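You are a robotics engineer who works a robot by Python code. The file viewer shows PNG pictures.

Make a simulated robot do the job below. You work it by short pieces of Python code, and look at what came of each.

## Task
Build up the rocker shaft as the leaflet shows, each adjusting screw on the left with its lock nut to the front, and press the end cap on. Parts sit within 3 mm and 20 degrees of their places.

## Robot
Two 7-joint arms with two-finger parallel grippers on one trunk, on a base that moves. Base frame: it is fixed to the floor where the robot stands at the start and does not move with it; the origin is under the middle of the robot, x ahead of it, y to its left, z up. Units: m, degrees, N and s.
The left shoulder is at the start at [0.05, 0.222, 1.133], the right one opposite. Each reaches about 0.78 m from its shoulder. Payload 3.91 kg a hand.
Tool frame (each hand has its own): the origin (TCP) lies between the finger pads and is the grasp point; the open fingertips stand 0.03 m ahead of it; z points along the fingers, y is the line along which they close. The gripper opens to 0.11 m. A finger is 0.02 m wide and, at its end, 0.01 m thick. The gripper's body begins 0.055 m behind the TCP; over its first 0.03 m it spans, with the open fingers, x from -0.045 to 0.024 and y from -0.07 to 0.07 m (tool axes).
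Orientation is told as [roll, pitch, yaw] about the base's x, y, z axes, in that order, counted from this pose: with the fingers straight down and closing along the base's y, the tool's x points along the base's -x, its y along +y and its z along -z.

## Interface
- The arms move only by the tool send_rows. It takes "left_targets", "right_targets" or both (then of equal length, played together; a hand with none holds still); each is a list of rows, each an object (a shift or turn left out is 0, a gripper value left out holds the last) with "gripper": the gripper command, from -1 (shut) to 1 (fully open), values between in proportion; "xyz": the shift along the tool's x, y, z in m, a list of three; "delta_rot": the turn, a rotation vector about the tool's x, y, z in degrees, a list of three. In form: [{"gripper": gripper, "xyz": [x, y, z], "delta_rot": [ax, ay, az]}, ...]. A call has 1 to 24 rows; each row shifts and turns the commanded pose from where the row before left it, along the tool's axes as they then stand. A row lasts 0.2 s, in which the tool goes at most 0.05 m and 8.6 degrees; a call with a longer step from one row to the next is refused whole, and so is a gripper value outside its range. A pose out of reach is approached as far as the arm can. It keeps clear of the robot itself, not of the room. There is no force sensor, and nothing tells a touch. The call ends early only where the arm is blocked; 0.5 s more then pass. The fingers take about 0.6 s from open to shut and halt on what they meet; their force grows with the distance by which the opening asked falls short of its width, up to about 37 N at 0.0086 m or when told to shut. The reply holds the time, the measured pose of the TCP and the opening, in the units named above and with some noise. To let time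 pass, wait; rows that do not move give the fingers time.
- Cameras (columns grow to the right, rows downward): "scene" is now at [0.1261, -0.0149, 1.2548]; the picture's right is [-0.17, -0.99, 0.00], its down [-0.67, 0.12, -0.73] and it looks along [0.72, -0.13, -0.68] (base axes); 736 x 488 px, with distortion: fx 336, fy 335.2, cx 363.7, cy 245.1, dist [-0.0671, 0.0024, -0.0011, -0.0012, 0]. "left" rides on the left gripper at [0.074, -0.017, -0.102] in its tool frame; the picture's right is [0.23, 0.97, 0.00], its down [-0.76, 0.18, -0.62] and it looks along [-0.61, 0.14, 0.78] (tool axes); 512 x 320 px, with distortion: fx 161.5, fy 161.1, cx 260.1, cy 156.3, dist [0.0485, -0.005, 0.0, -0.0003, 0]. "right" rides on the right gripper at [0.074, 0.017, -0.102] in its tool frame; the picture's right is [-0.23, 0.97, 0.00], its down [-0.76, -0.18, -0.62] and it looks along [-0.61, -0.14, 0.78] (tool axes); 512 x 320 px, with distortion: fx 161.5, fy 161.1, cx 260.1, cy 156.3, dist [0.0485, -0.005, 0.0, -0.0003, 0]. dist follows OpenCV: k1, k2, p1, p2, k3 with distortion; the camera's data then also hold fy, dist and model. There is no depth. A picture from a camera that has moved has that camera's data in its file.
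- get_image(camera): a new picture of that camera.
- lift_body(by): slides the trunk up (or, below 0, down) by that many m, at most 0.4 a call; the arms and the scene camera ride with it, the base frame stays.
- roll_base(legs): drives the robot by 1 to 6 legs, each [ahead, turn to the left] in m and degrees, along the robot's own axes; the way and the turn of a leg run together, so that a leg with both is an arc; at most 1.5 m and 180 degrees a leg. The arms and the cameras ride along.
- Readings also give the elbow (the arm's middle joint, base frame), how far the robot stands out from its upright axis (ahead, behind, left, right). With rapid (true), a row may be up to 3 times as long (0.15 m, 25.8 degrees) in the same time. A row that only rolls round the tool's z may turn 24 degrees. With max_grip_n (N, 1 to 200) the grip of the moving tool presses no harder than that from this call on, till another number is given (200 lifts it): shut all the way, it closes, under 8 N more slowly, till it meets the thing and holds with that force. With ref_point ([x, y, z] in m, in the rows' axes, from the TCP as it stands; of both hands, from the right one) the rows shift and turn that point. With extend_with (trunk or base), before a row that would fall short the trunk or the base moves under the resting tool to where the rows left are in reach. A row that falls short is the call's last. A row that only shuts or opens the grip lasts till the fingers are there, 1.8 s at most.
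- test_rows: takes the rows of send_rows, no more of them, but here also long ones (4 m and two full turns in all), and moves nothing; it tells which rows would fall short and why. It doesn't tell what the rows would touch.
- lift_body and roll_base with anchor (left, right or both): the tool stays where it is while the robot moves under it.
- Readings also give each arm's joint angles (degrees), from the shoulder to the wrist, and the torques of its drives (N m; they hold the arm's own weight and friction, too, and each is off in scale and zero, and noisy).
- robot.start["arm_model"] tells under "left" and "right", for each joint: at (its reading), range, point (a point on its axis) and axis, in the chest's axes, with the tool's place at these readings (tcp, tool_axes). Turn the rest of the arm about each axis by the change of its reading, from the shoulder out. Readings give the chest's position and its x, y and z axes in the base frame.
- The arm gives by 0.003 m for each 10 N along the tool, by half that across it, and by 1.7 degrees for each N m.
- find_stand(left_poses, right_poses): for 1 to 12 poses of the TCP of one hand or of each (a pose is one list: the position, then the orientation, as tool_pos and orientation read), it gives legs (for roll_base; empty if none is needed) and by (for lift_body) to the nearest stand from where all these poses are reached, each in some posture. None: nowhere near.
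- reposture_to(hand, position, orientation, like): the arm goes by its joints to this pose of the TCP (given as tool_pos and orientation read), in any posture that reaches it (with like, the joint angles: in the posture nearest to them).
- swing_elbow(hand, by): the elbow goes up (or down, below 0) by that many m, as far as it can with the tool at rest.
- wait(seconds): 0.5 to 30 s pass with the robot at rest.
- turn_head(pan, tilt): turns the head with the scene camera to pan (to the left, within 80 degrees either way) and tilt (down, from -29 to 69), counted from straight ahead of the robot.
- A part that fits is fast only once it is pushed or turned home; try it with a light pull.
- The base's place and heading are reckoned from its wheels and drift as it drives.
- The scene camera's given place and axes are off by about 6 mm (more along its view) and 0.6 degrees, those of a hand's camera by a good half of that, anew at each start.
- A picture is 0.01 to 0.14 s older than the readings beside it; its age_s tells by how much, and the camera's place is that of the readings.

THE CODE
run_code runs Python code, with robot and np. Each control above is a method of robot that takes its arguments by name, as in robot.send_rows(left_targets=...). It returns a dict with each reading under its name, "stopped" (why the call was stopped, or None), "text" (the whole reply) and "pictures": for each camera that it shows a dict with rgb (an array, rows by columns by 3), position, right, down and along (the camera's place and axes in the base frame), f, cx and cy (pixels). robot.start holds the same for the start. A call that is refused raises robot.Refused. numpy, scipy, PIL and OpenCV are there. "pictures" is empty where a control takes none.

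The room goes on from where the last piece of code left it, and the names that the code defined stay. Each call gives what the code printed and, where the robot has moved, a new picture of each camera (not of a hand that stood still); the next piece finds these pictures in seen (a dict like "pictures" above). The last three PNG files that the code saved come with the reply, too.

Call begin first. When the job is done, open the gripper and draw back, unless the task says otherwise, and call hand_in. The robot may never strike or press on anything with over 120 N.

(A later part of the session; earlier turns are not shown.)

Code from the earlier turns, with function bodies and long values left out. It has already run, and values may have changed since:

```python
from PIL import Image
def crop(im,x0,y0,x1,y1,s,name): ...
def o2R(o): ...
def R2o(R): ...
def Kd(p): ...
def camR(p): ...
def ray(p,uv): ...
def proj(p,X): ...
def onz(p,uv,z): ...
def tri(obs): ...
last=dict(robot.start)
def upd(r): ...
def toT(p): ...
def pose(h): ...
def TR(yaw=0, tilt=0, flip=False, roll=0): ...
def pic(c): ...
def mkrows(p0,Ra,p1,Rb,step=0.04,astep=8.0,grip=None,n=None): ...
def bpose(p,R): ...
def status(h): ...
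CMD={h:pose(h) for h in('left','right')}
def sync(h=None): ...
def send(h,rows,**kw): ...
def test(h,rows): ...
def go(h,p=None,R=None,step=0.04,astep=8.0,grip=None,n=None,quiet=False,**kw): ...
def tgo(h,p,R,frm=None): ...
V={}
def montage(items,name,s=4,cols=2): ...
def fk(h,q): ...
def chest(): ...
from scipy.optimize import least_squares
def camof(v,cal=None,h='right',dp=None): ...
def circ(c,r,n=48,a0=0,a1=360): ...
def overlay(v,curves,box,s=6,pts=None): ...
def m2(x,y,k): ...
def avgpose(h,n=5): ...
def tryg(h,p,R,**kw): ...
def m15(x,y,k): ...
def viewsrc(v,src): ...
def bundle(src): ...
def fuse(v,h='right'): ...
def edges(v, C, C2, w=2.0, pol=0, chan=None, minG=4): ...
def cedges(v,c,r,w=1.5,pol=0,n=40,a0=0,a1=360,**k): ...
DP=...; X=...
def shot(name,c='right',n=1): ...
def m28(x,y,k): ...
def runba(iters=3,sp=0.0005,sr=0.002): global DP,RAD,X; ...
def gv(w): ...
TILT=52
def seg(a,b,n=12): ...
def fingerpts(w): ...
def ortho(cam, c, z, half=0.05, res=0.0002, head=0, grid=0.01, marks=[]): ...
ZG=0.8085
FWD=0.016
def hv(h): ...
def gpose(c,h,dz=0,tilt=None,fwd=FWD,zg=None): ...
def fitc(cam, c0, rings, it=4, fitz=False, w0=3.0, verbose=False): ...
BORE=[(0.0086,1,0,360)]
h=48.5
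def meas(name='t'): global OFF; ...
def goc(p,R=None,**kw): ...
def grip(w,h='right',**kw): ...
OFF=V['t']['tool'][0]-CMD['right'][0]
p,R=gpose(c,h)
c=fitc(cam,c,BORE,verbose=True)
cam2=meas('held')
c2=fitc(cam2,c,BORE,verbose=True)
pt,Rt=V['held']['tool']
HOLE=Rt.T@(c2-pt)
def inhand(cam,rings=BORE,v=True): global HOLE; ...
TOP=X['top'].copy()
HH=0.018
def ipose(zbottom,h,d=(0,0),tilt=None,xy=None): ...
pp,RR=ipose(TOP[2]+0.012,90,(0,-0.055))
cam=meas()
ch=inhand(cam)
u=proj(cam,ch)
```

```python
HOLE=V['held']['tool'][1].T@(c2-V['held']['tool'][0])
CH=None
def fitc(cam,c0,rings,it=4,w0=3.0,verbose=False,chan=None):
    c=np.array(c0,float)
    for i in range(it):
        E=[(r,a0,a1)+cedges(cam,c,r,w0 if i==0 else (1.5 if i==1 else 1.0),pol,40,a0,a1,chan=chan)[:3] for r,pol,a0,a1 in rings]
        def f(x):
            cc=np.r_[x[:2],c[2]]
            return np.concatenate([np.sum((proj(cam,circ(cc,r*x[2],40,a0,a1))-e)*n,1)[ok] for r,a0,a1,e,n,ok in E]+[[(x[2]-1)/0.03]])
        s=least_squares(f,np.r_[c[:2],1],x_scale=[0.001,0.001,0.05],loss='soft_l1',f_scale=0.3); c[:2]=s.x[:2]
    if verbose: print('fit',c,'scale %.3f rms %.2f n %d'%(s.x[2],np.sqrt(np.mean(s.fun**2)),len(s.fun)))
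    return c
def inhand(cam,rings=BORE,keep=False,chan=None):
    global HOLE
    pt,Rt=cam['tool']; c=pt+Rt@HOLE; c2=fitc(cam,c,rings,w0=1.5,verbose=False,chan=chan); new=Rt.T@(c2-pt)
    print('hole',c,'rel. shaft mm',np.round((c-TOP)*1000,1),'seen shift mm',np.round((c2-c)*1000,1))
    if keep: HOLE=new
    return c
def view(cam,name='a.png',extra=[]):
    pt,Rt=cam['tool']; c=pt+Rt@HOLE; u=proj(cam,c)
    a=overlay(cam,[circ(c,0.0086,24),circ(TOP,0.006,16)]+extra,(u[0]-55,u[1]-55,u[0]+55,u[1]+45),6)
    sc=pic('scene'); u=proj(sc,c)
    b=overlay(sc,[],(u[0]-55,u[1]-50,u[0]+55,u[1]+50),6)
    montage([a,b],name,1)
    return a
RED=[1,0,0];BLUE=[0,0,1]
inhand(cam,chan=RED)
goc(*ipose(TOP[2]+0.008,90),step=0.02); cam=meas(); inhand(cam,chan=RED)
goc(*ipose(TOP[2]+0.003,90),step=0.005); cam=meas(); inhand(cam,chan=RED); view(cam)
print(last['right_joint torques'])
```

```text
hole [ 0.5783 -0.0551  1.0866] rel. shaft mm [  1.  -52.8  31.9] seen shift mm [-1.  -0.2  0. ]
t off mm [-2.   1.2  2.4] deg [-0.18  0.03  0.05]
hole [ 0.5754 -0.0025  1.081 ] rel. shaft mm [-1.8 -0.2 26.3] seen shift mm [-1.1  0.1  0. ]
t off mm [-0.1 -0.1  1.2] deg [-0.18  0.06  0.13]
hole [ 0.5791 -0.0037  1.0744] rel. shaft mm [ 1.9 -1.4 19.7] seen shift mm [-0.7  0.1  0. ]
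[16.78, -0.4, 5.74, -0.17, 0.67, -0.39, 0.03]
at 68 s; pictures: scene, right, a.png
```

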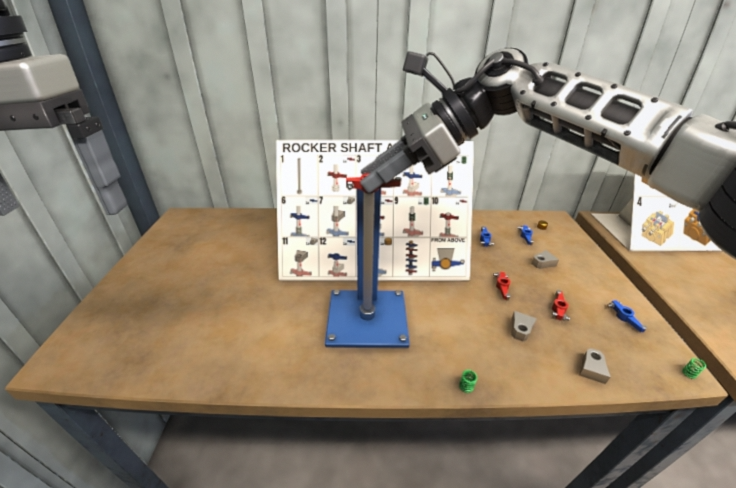

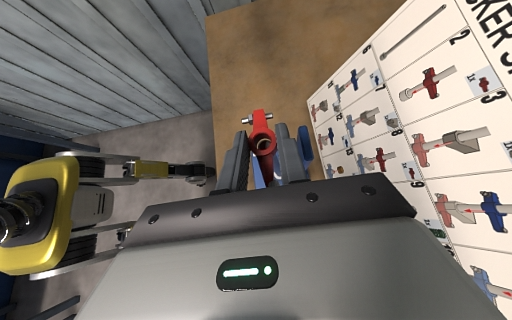

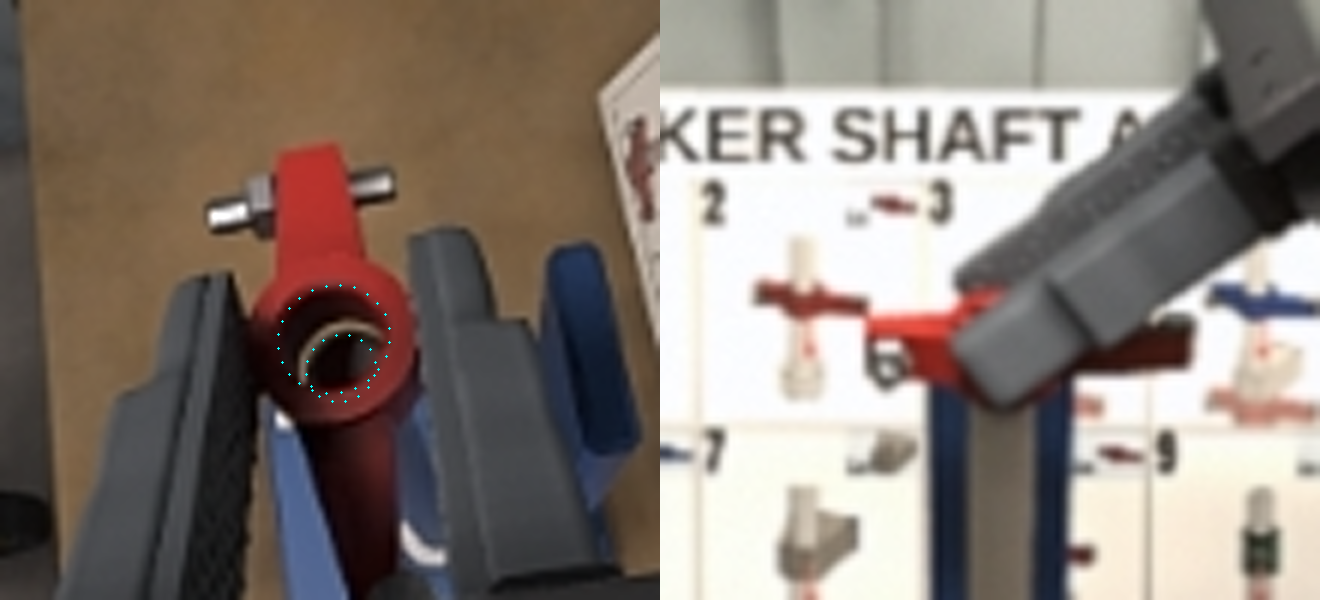

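```python
inhand(cam,chan=RED,keep=True); print(HOLE)
def zoom(cam,s=16,hh=None):
    pt,Rt=cam['tool']; c=pt+Rt@HOLE; u=proj(cam,c); hh=HH if hh is None else hh
    box=(u[0]-18,u[1]-16,u[0]+18,u[1]+22)
    cam=dict(cam); cam['rgb']=(255*(cam['rgb']/255.)**0.7).astype(np.uint8)
    a=overlay(cam,[],box,s)
    b=overlay(cam,[circ(c,0.0086,36),circ(c-[0,0,hh],0.0086,36)],box,s,pts=np.r_[proj(cam,circ(TOP-[0,0,0.002],0.008,36)),proj(cam,circ(TOP,0.006,18))])
    return [a,b]
montage(zoom(cam),'a.png',1)
```

```text
hole [ 0.5791 -0.0037  1.0744] rel. shaft mm [ 1.9 -1.4 19.7] seen shift mm [-0.7  0.1  0. ]
[ 0.0005 -0.0005  0.0194]
at 68 s; pictures: a.png
```

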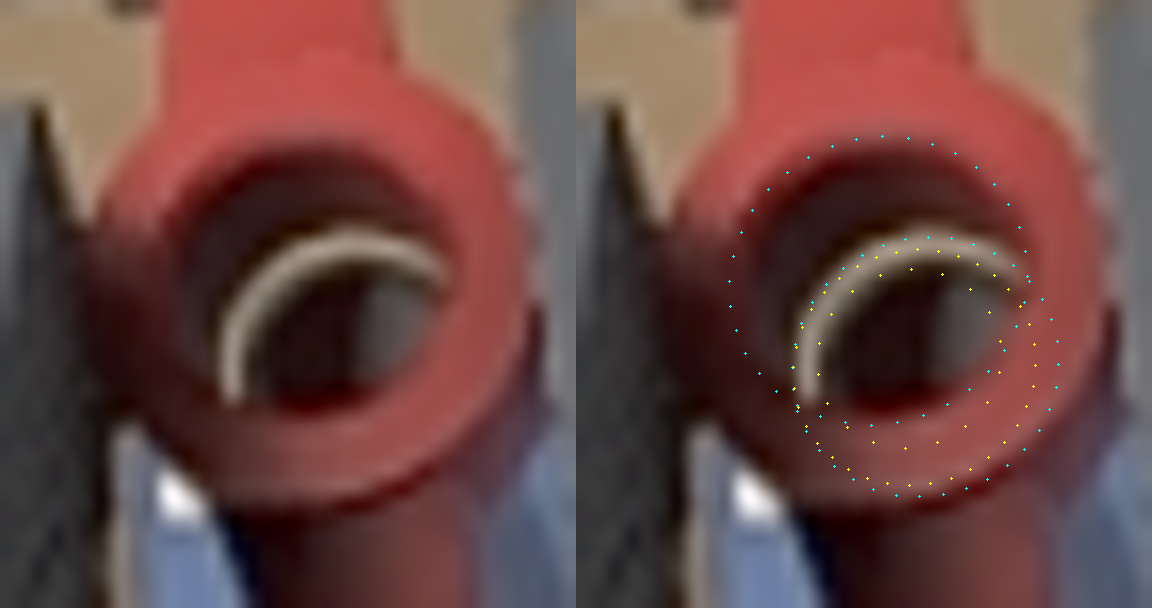

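```python
def rel(d,step=0.003,h='right',**kw): return go(h,CMD[h][0]+np.array(d,float),step=step,quiet=True,**kw)
rel([-0.0003,0.0006,0]); rel([0,0,-0.006],0.002); cam=meas(); inhand(cam,chan=RED); print(last['right_joint torques']); z1=zoom(cam,12)
rel([0,0,-0.006],0.002); cam=meas(); inhand(cam,chan=RED); print(last['right_joint torques']); z2=zoom(cam,12)
montage(z1+z2,'b.png',1,4); view(cam);
```

```text
t off mm [-0.8  0.4  0.3] deg [-0.24  0.11  0.04]
hole [ 0.5773 -0.0024  1.0675] rel. shaft mm [ 0.1 -0.1 12.8] seen shift mm [ 0.6 -0.4  0. ]
[17.45, -0.67, 6.28, -0.36, 0.82, -0.79, 0.03]
t off mm [-0.6  1.2 -0.5] deg [-0.24  0.03 -0.06]
hole [ 0.5776 -0.0017  1.0607] rel. shaft mm [0.3 0.7 6. ] seen shift mm [ 0.  -0.4  0. ]
[16.48, -1.49, 5.85, -0.01, 0.78, -0.55, 0.03]
at 71 s; pictures: scene, right, b.png, a.png
```

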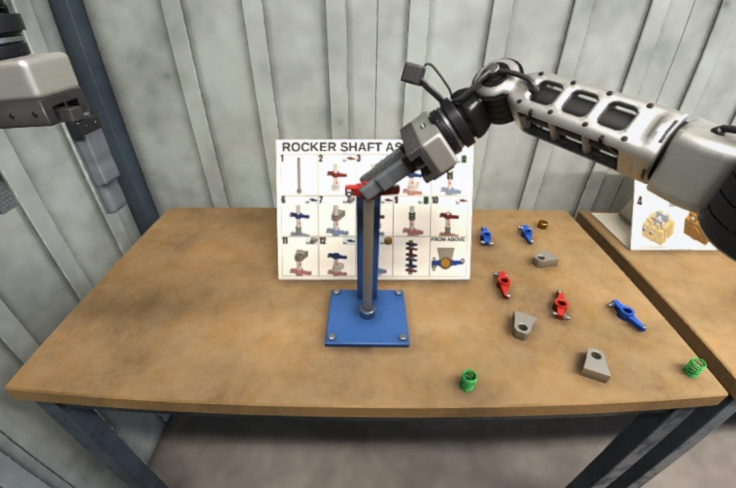

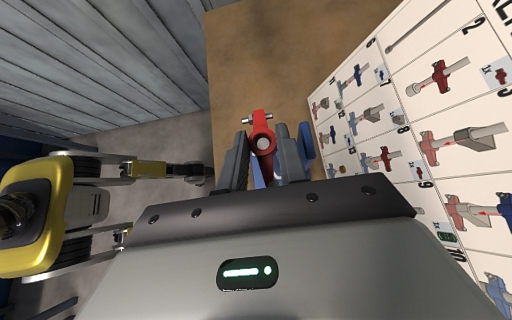

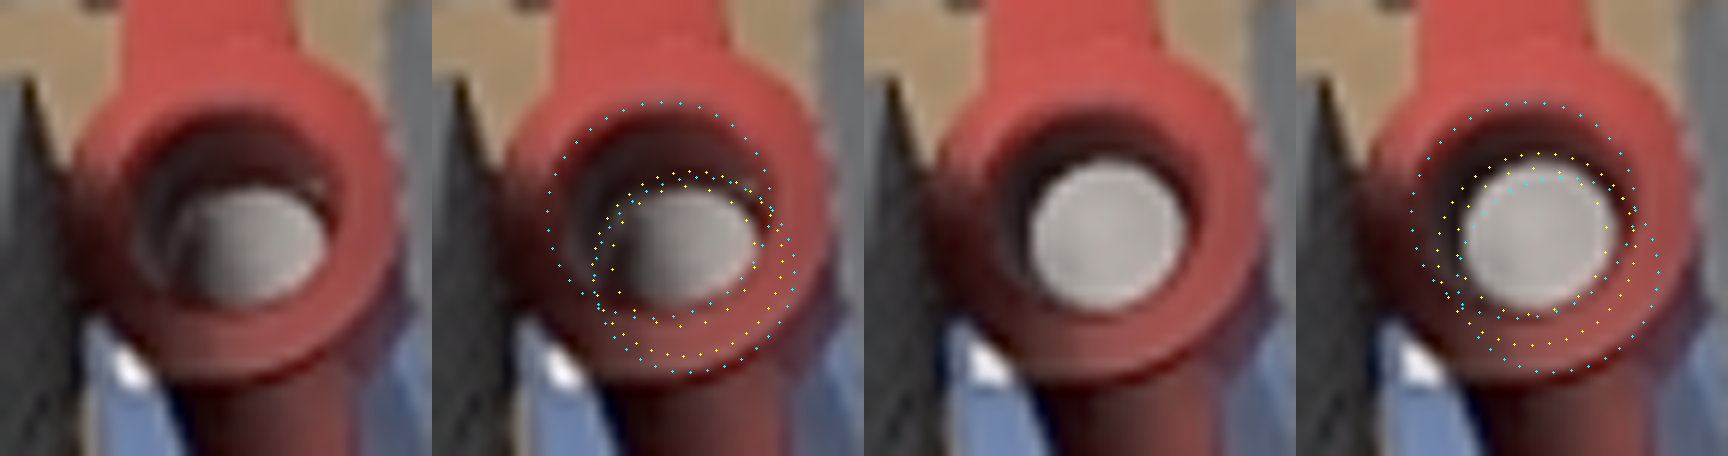

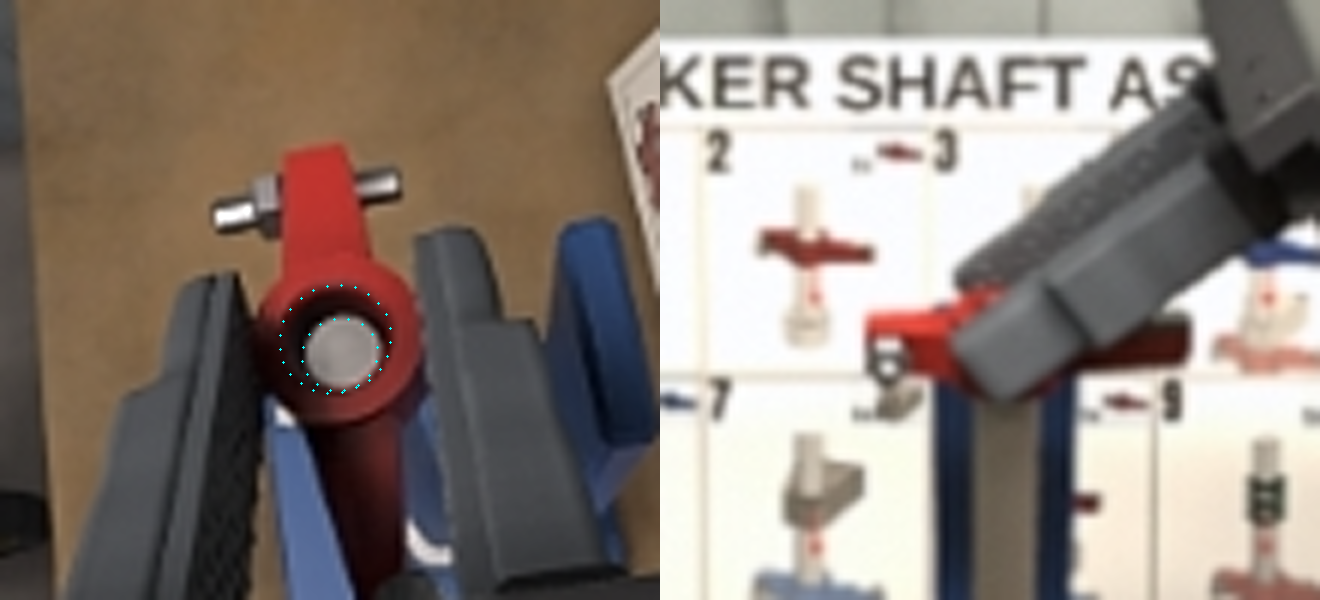

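```python
def slide(zb_to,stage=0.045,step=0.008,chan=None,lim=0.0035):
    # lower the held part till its underside is at zb_to
    o0=OFF.copy()
    while True:
        p,R=CMD['right']; zb=(p+R@HOLE)[2]-HH
        d=min(stage,zb-zb_to)
        if d<0.0002: break
        r=rel([0,0,-d],step); cam=meas(); print('   zb %.4f'%(zb-d),'tq',last['right_joint torques'],'open',last['right_opening'])
        if r['stopped'] or OFF[2]>lim or np.abs(OFF[:2]-o0[:2]).max()>0.004: print('HALT'); return cam
    return camof(V['t'])
rel([0,0,-0.012],0.004)
cam=slide(0.83); status('right')
sc=pic('scene'); u=proj(sc,[TOP[0],TOP[1],0.82])
a=overlay(sc,[],(u[0]-45,u[1]-45,u[0]+65,u[1]+35),7)
C={k:camof(V[k],dp=DP.get(k)) for k in V}
ims=[]
for n in['r1a','r1e','r1f','r1h']:
    u=proj(C[n],[TOP[0],TOP[1],0.803]); ims.append(overlay(C[n],[circ([TOP[0],TOP[1],0.809],0.013,30),circ([TOP[0],TOP[1],0.789],0.015,30)],(u[0]-40,u[1]-35,u[0]+40,u[1]+35),7))
montage(ims,'b.png',1); Image.fromarray(a).save('a.png')
```

```text
t off mm [-0.8  0.6 -0.3] deg [-0.2   0.12 -0.02]
   zb 0.9863 tq [17.09, -1.11, 6.15, 0.6, 0.92, -0.47, 0.04] open 0.0264
t off mm [-0.4  0.4 -1.8] deg [-0.09  0.16  0.14]
   zb 0.9413 tq [17.0, -0.12, 5.82, -0.28, 0.55, -0.8, 0.02] open 0.0264
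t off mm [-0.4 -0.6 -0.4] deg [ 0.01 -0.01 -0.  ]
   zb 0.8963 tq [16.25, 1.22, 4.97, 0.01, 0.35, -0.01, 0.03] open 0.0264
t off mm [-1.1 -0.4  1.4] deg [0.02 0.14 0.17]
   zb 0.8513 tq [16.53, 1.58, 4.82, -0.32, 0.25, -0.48, 0.01] open 0.0264
t off mm [-0.7  0.1  0.1] deg [-0.16  0.07 -0.  ]
   zb 0.8300 tq [16.44, 0.0, 4.9, 0.98, 0.64, -0.14, 0.06] open 0.0264
right p [ 0.5786 -0.0178  0.8587] z [-0.0004  0.7859 -0.6184] y [ 1.     -0.0004 -0.0011] open 0.0264 J [73.9, 17.4, -91.4, 46.8, -43.2, 56.9, -83.1] el [ 0.3298 -0.2896  1.0539]
at 82 s; pictures: scene, right, b.png, a.png
```

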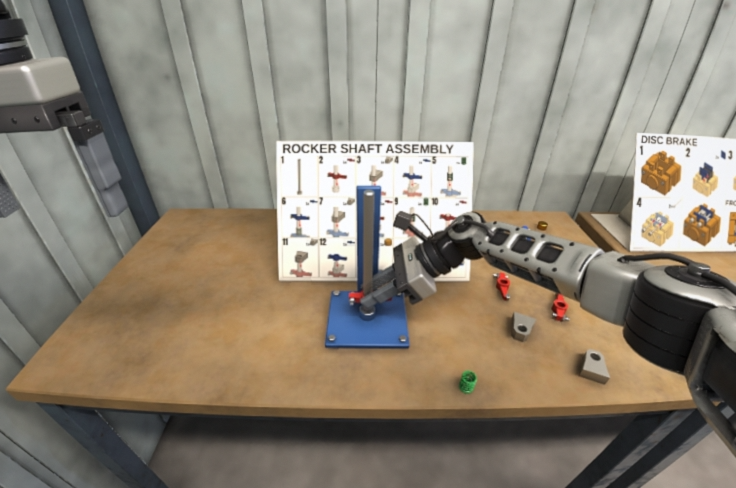

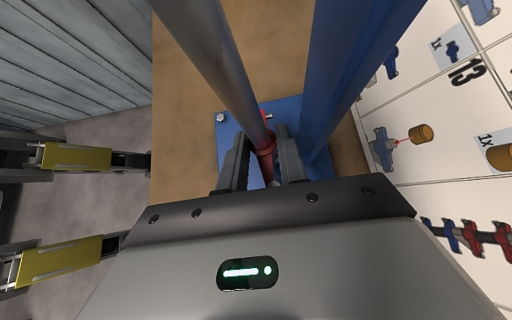

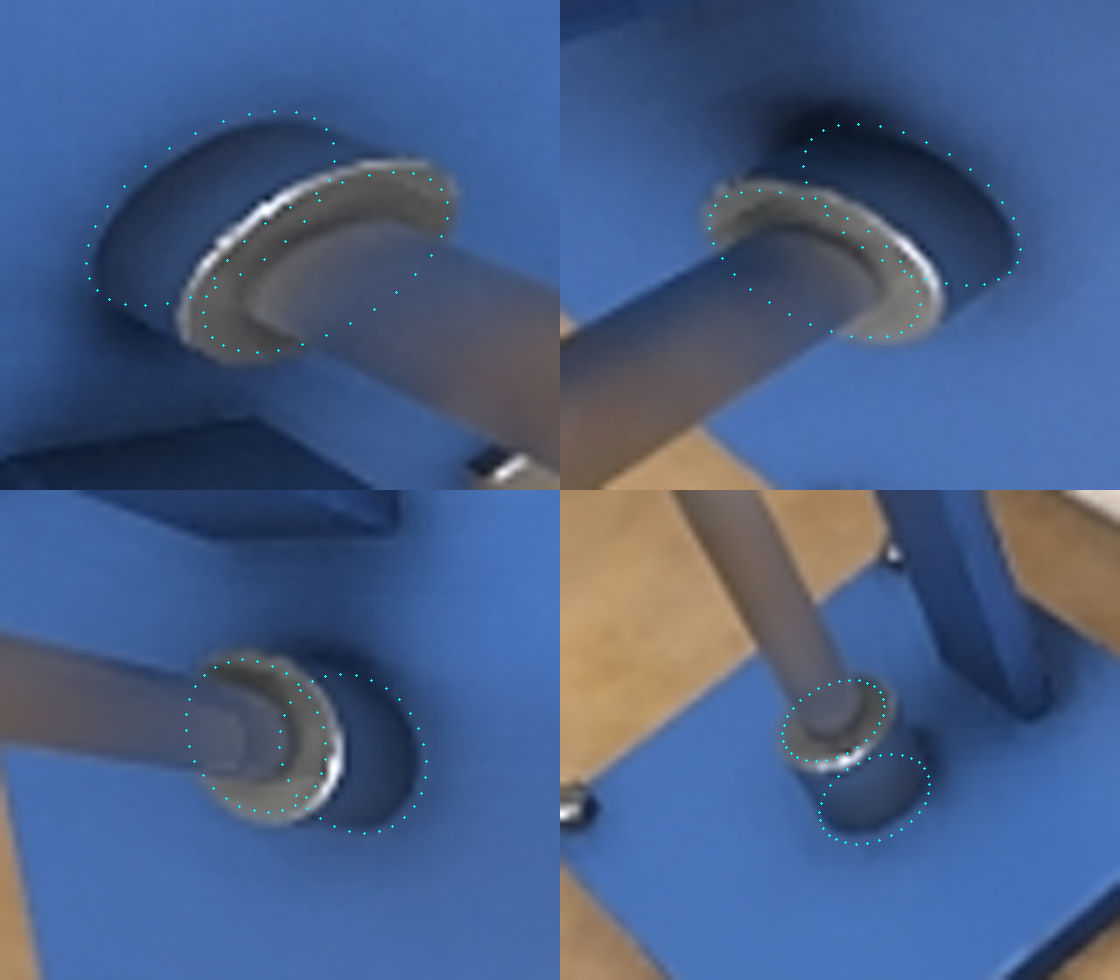

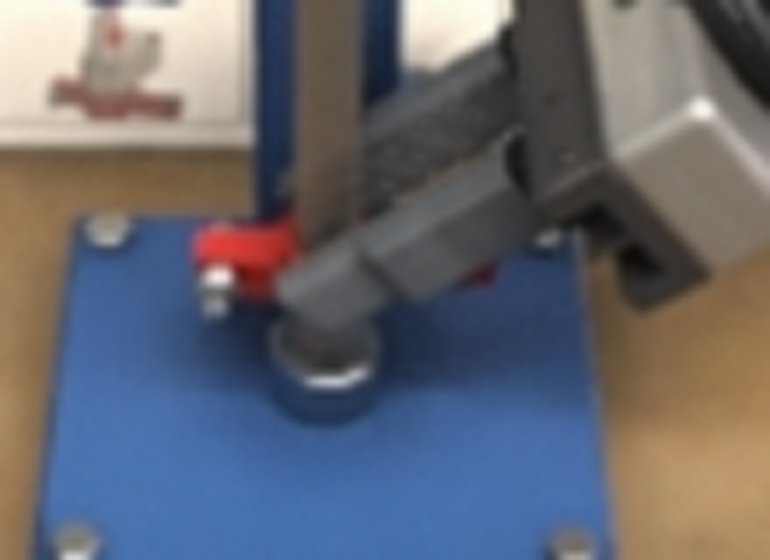

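```python
cam=slide(0.8095,step=0.004)
def release(w=0.037,back=0.07):
    grip(w); upd(robot.wait(seconds=0.5))
    p,R=CMD['right']; go('right',p-0.02*R[:,2],step=0.01,quiet=True); go('right',p-back*R[:,2],step=0.025,quiet=True)
release()
cam=meas('put1')
def side(z,name='a.png',cam=None,head=0):
    sc=pic('scene'); u=proj(sc,[TOP[0],TOP[1],z])
    ims=[overlay(sc,[],(u[0]-50,u[1]-45,u[0]+50,u[1]+40),7)]
    if cam is not None: ims.append(ortho(cam,TOP,z,half=0.06,head=head))
    montage(ims,name,1)
side(0.824,cam=cam)
```

```text
t off mm [-0.7  0.3  1. ] deg [-0.2   0.05  0.03]
   zb 0.8095 tq [16.81, -0.26, 4.63, 1.12, 0.7, -0.09, 0.02] open 0.0264
opening 0.0373
put1 off mm [-1.8  2.3  1.8] deg [-0.25  0.09  0.17]
at 87 s; pictures: scene, right, a.png
```

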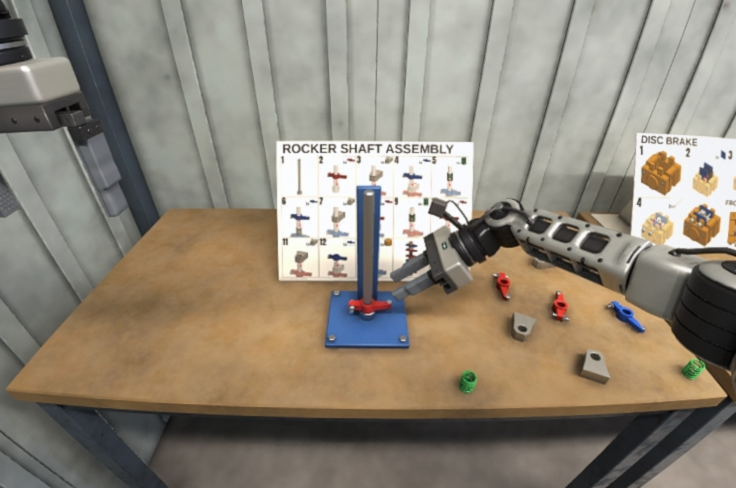

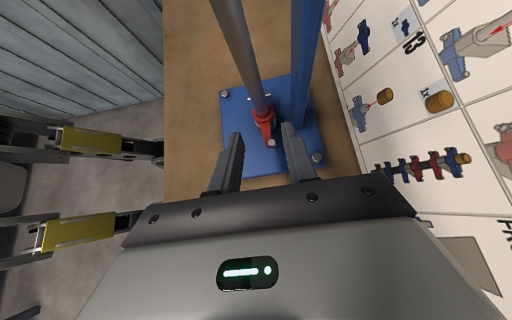

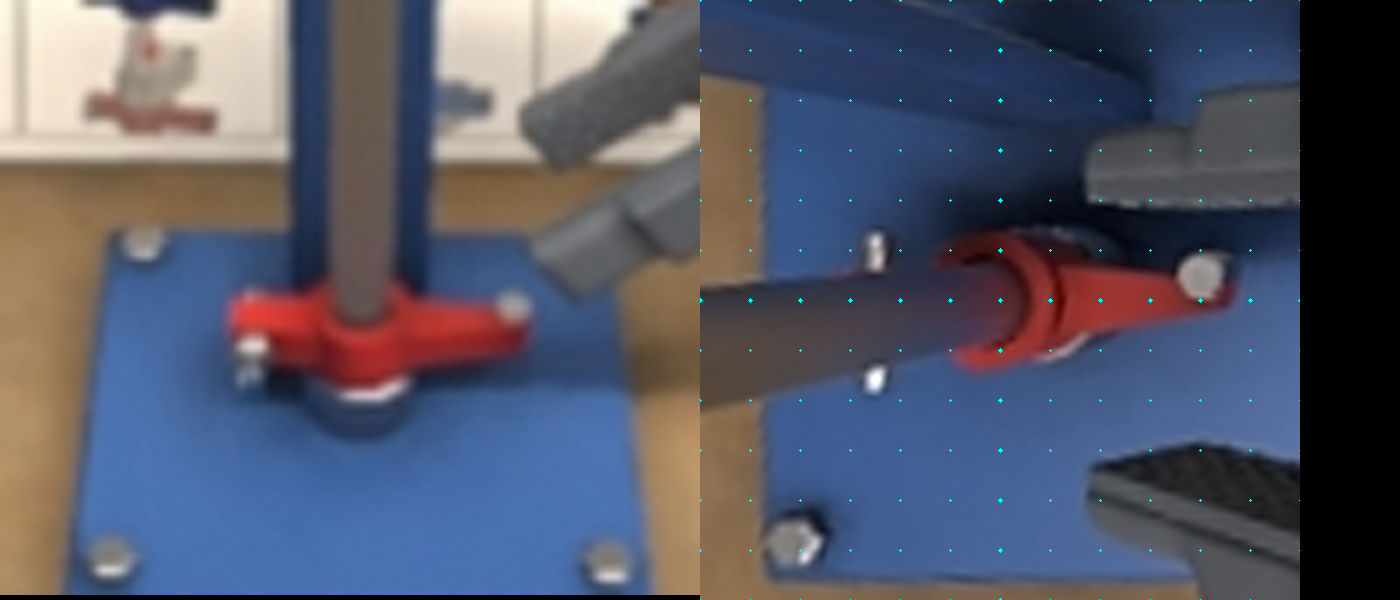

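```python
def test_path(h,poses):
    p0,Ra=CMD[h]; rows=[]
    for p,R in poses:
        rows+=mkrows(p0,Ra,np.array(p,float),R,0.15,25); p0,Ra=np.array(p,float),R
    return robot.test_rows(**{h+'_targets':rows[:24]})['text']
OFF=np.array([-0.0008,0.0003,0.0])
c=X['ped'].copy(); h=-29
tryg('right',[0.56,-0.16,0.93],TR(90,TILT,True),quiet=True)
tryg('right',[0.53,-0.27,0.91],TR(30,40,True),quiet=True,grip=gv(0.06))
tryg('right',c+[0,0,0.05]+0.012*hv(h),TR(h,30,True),quiet=True)
cam=shot('p1'); status('right'); c=fitc(cam,c,BORE,verbose=True)
print(test_path('right',[gpose(c,h,0.05),gpose(c,h)]))
Image.fromarray(ortho(cam,c+0.01*hv(h),0.7993,half=0.04,res=0.00008,head=h,grid=0.005)).save('a.png')
```

```text
p1 off mm [-0.7  0.6  0.4] deg [-0.16  0.1   0.07]
right p [ 0.548  -0.2918  0.8497] z [ 0.4343 -0.2447 -0.8669] y [-0.484  -0.875   0.0045] open 0.0605 J [91.4, 45.8, -115.6, 92.5, -123.4, 61.9, 90.7] el [ 0.2724 -0.4224  1.1333]
fit [ 0.5384 -0.2876  0.7993] scale 1.011 rms 0.34 n 41
every row is in reach
at 93 s; pictures: scene, right, a.png
```

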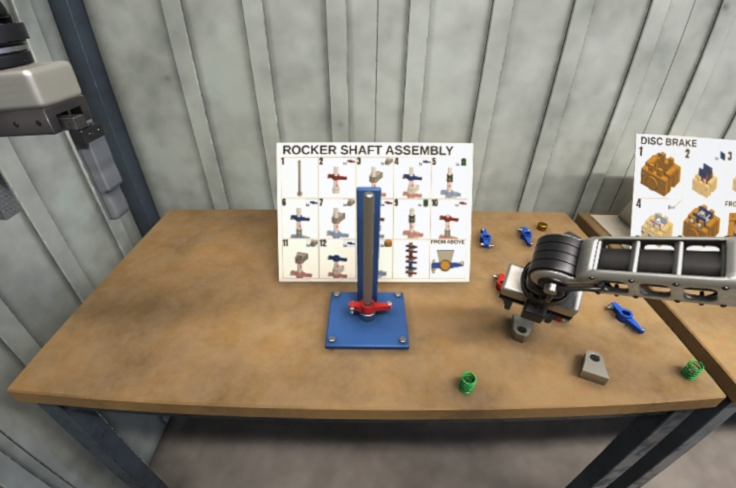

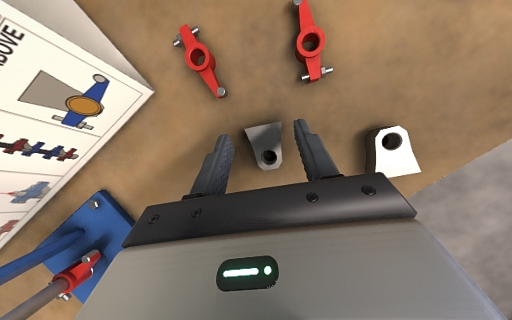

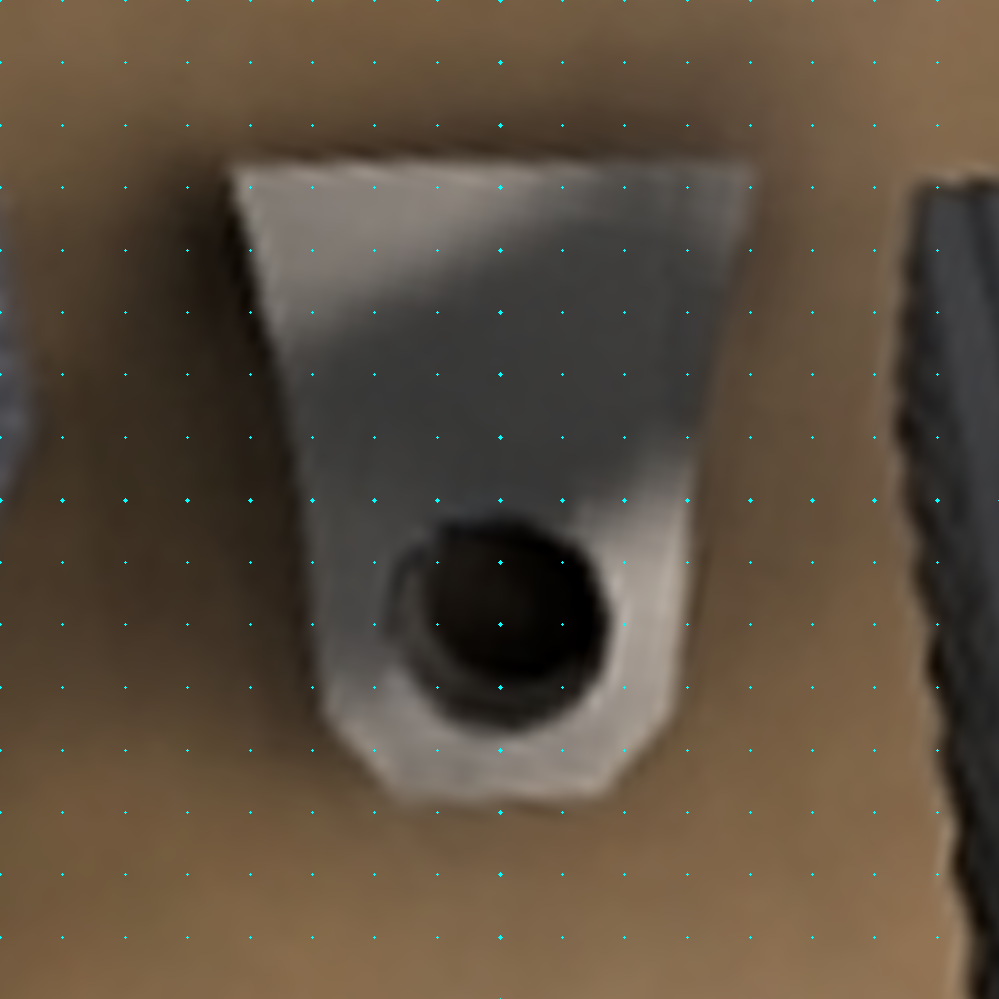

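```python
def meas(name='t',gain=0.5):
    global OFF
    cam=shot(name); o=V[name]['tool'][0]-CMD['right'][0]; OFF=OFF+gain*(o-OFF); cam['off']=o; return cam
PED=np.array([(-14,8),(-7,14),(14,16),(36.5,21),(36.5,-21),(14,-16),(-7,-14),(-14,-8)])/1000
def pedline(c,h,n=6):
    P=np.array([c+f*hv(h)+l*hv(h+90) for f,l in PED])
    return np.concatenate([seg(P[i],P[(i+1)%8],n) for i in range(8)])
def pick(c,h,force=25,rings=BORE,chan=None,w=0.045,zg=None,fwd=FWD,tilt=None):
    global HOLE
    p,R=gpose(c,h,zg=zg,fwd=fwd,tilt=tilt)
    assert tryg('right',p+[0,0,0.035]-OFF,R,quiet=True,grip=gv(w))
    cam=meas(); c=fitc(cam,c,rings,verbose=True,chan=chan); p,R=gpose(c,h,zg=zg,fwd=fwd,tilt=tilt)
    goc(p+[0,0,0.008],R,step=0.01); cam=meas(); c=fitc(cam,c,rings,verbose=True,chan=chan,w0=2); p,R=gpose(c,h,zg=zg,fwd=fwd,tilt=tilt)
    goc(p,R,step=0.004); cam=meas('pre'); c=fitc(cam,c,rings,verbose=True,chan=chan,w0=2)
    grip(0,max_grip_n=force)
    cam2=meas('held'); c2=fitc(cam2,c,rings,verbose=True,chan=chan,w0=2)
    pt,Rt=cam2['tool']; HOLE=Rt.T@(c2-pt); print('HOLE',HOLE)
    return cam,cam2,c2
h=-28.5; HH=0.020
cam,cam2,c2=pick(c,h,force=37,zg=0.8078)
rel([0,0,0.03],0.01); cam3=meas(); c3=inhand(cam3); print(last['right_opening'])
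u=proj(cam2,c2)
montage([overlay(k,[circ(cc,0.0086,24),pedline(cc,h)],(u[0]-40,u[1]-50,u[0]+40,u[1]+30),7) for k,cc in((cam,c2),(cam2,c2),(cam3,c3))],'a.png',1,3)
```

```text
t off mm [-0.9 -0.8 -0.5] deg [0.02 0.08 0.08]
fit [ 0.5381 -0.288   0.7993] scale 0.999 rms 0.26 n 41
t off mm [-0.3  0.  -1.1] deg [-0.03  0.07  0.07]
fit [ 0.5383 -0.2883  0.7993] scale 0.996 rms 0.25 n 41
pre off mm [-0.3  1.   0.3] deg [0.   0.07 0.06]
fit [ 0.5381 -0.2874  0.7993] scale 0.992 rms 0.30 n 41
opening 0.0305
held off mm [-0.2  1.1  0.3] deg [0.05 0.05 0.12]
fit [ 0.5383 -0.287   0.7993] scale 0.989 rms 0.32 n 41
HOLE [0.0023 0.0002 0.0182]
t off mm [-0.1  1.   0.1] deg [0.05 0.12 0.1 ]
hole [ 0.5385 -0.2872  0.8291] rel. shaft mm [ -38.7 -284.8 -225.6] seen shift mm [-0. -0.  0.]
0.0305
at 101 s; pictures: scene, right, a.png
```

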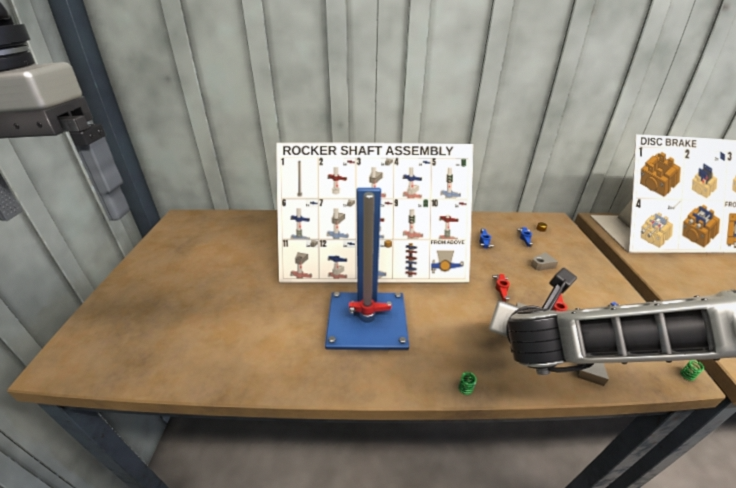

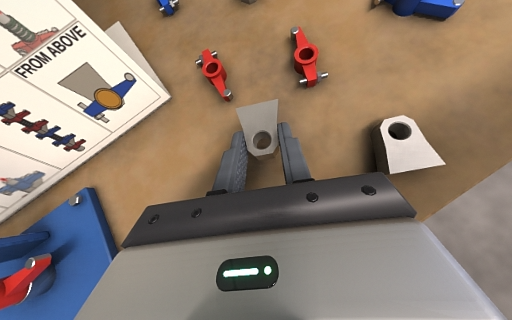

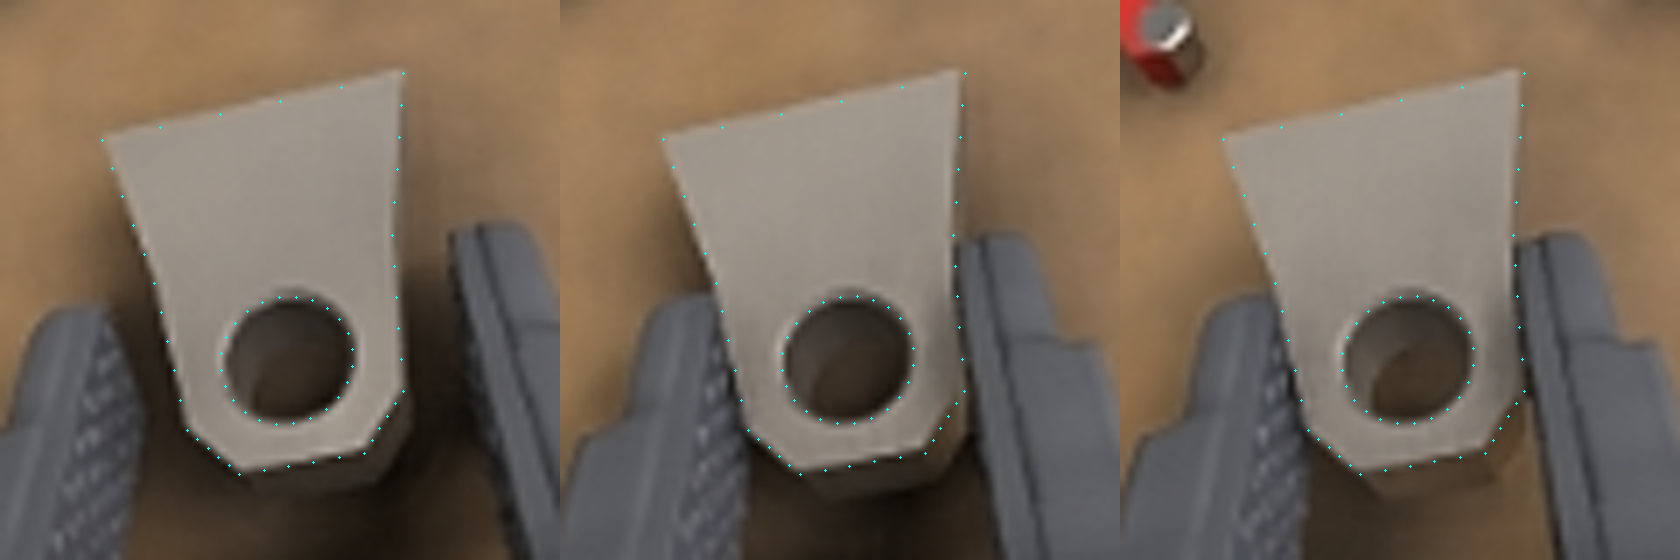

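```python
def hover(h,rings=BORE,chan=None,back=0.07,zs=0.003):
    p,R=CMD['right']; pp,RR=ipose(TOP[2]+0.012,h,-back*hv(h)[:2])
    print(test_path('right',[(np.r_[p[:2],pp[2]+0.005],R),(pp,RR),ipose(TOP[2],h),ipose(0.82,h)]))
    assert tryg('right',np.r_[p[:2],pp[2]+0.005],R,quiet=True)
    assert tryg('right',pp-OFF,RR,quiet=True)
    cam=meas(); inhand(cam,rings,chan=chan); t=fitc(cam,TOP,[(0.006,0,0,360)],w0=2); 
    print('shaft seen at',np.round((t-TOP)*1000,1),'-> true offset',np.round((cam['off']-(t-TOP))*1000,1)); a=view(cam)
    goc(*ipose(TOP[2]+0.008,h),step=0.02); cam=meas(); inhand(cam,rings,chan=chan)
    goc(*ipose(TOP[2]+zs,h),step=0.005); cam=meas(); inhand(cam,rings,chan=chan); b=view(cam)
    montage([a,b]+zoom(cam),'a.png',1); status('right'); print('OFF',OFF*1000,last['right_joint torques'])
    return cam
cam=hover(0)
```

```text
every row is in reach
t off mm [ 0.1 -1.3  2.1] deg [-0.18  0.28  0.34]
hole [ 0.5075 -0.0045  1.0886] rel. shaft mm [-69.8  -2.2  33.9] seen shift mm [-0.1  0.   0. ]
shaft seen at [ 0.3 -0.1  0. ] -> true offset [-0.2 -1.2  2.1]
t off mm [ 0.6 -1.1  1.2] deg [-0.12  0.28  0.36]
hole [ 0.5778 -0.0031  1.0827] rel. shaft mm [ 0.6 -0.8 28.1] seen shift mm [0.  0.1 0. ]
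t off mm [-0.7 -0.8  0.9] deg [-0.15  0.24  0.4 ]
hole [ 0.5762 -0.0024  1.0774] rel. shaft mm [-1.  -0.1 22.7] seen shift mm [0.  0.1 0. ]
right p [ 0.5603 -0.0018  1.0872] z [ 0.7848  0.0047 -0.6198] y [ 0.0077 -1.      0.0022] open 0.0305 J [109.3, 14.4, -100.5, 94.0, -123.7, 75.7, 86.7] el [ 0.3295 -0.2771  1.2297]
OFF [-0.2116 -0.734   1.045 ] [14.08, 1.28, 5.85, -1.94, -0.85, 0.01, 0.04]
at 108 s; pictures: scene, right, a.png
```

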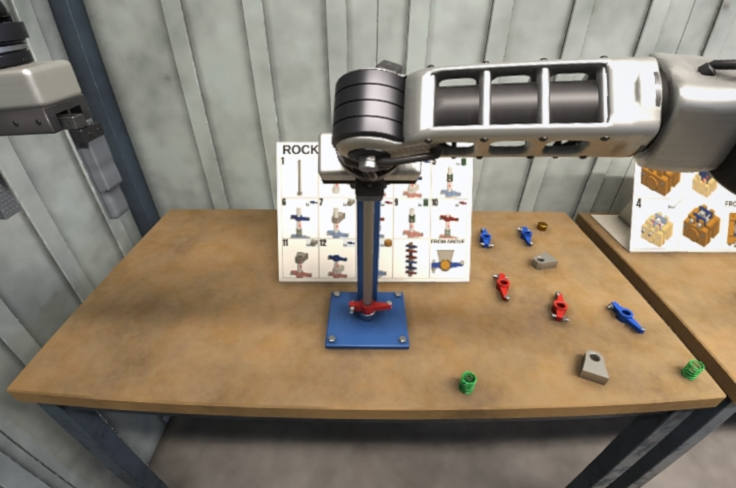

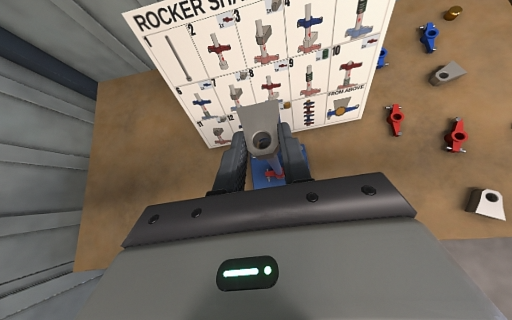

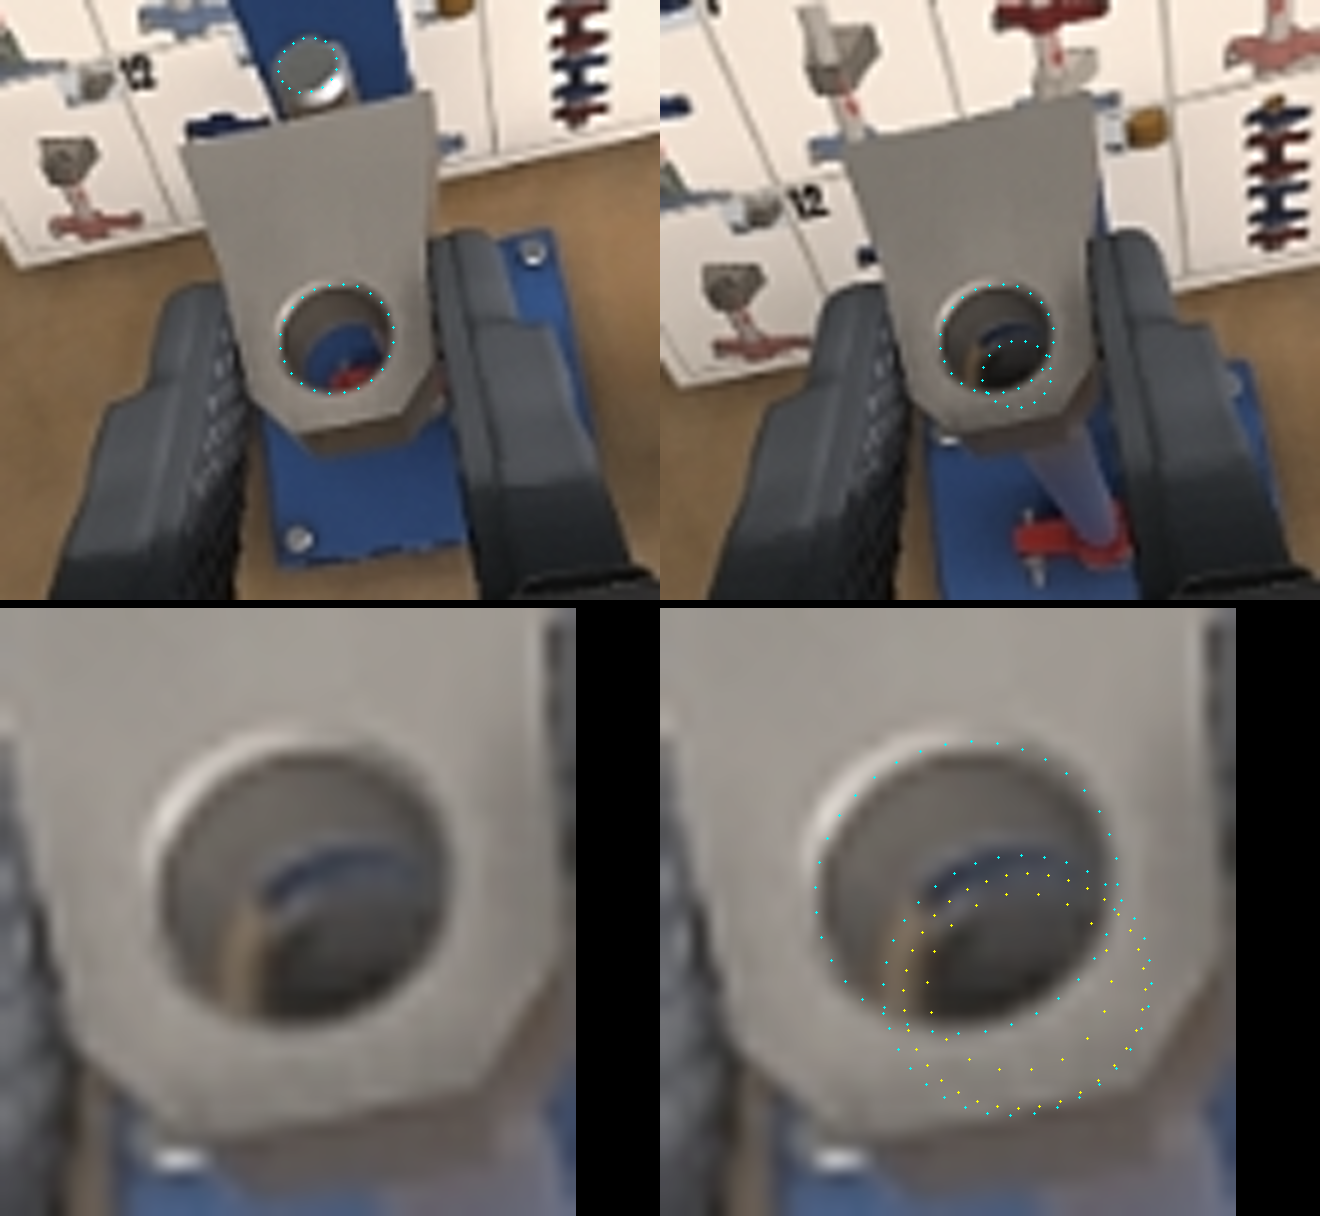

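```python
def enter(steps=(0.006,0.006,0.006),rings=BORE,chan=None):
    ims=[]
    for d in steps:
        r=rel([0,0,-d],0.002); cam=meas(gain=0.3); c=inhand(cam,rings,chan=chan); print('   tq',last['right_joint torques'],last['right_opening'])
        u=proj(cam,c); ims.append(overlay(cam,[circ(c,0.0086,24)],(u[0]-40,u[1]-50,u[0]+40,u[1]+30),6))
        pt,Rt=cam['tool']; c2=fitc(cam,c,rings,w0=1.5,chan=chan)
        if r['stopped'] or cam['off'][2]-OFF[2]>0.0025: print('HALT'); break
    montage(ims,'a.png',1,len(ims)); return cam
rel([0,-0.0003,0])
cam=enter((0.006,0.005,0.004,0.004))
```

```text
t off mm [-0.   0.1  0.6] deg [-0.19 -0.07  0.21]
hole [ 0.577  -0.0018  1.0711] rel. shaft mm [-0.3  0.5 16.5] seen shift mm [0. 0. 0.]
   tq [12.51, -0.5, 5.27, -0.7, -0.24, -0.13, 0.08] 0.0305
t off mm [-0.  -0.2 -0.6] deg [-0.12  0.08  0.29]
hole [ 0.5769 -0.0021  1.0649] rel. shaft mm [-0.3  0.2 10.2] seen shift mm [-0.  0.  0.]
   tq [13.23, 0.3, 5.68, -0.66, -0.35, 0.02, 0.03] 0.0305
t off mm [-0.3 -0.5 -0.9] deg [-0.2   0.1   0.23]
hole [ 0.5767 -0.0025  1.0606] rel. shaft mm [-0.6 -0.2  5.9] seen shift mm [0.  0.1 0. ]
   tq [13.16, 0.32, 5.7, -0.64, -0.34, 0.04, 0.03] 0.0305
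t off mm [-0.7 -0.3 -1.2] deg [-0.22  0.18  0.18]
hole [ 0.5762 -0.0022  1.0562] rel. shaft mm [-1.   0.1  1.6] seen shift mm [-0.2  0.1  0. ]
   tq [13.18, -0.78, 6.02, -0.37, -0.37, -0.29, 0.03] 0.0305
at 114 s; pictures: scene, right, a.png
```

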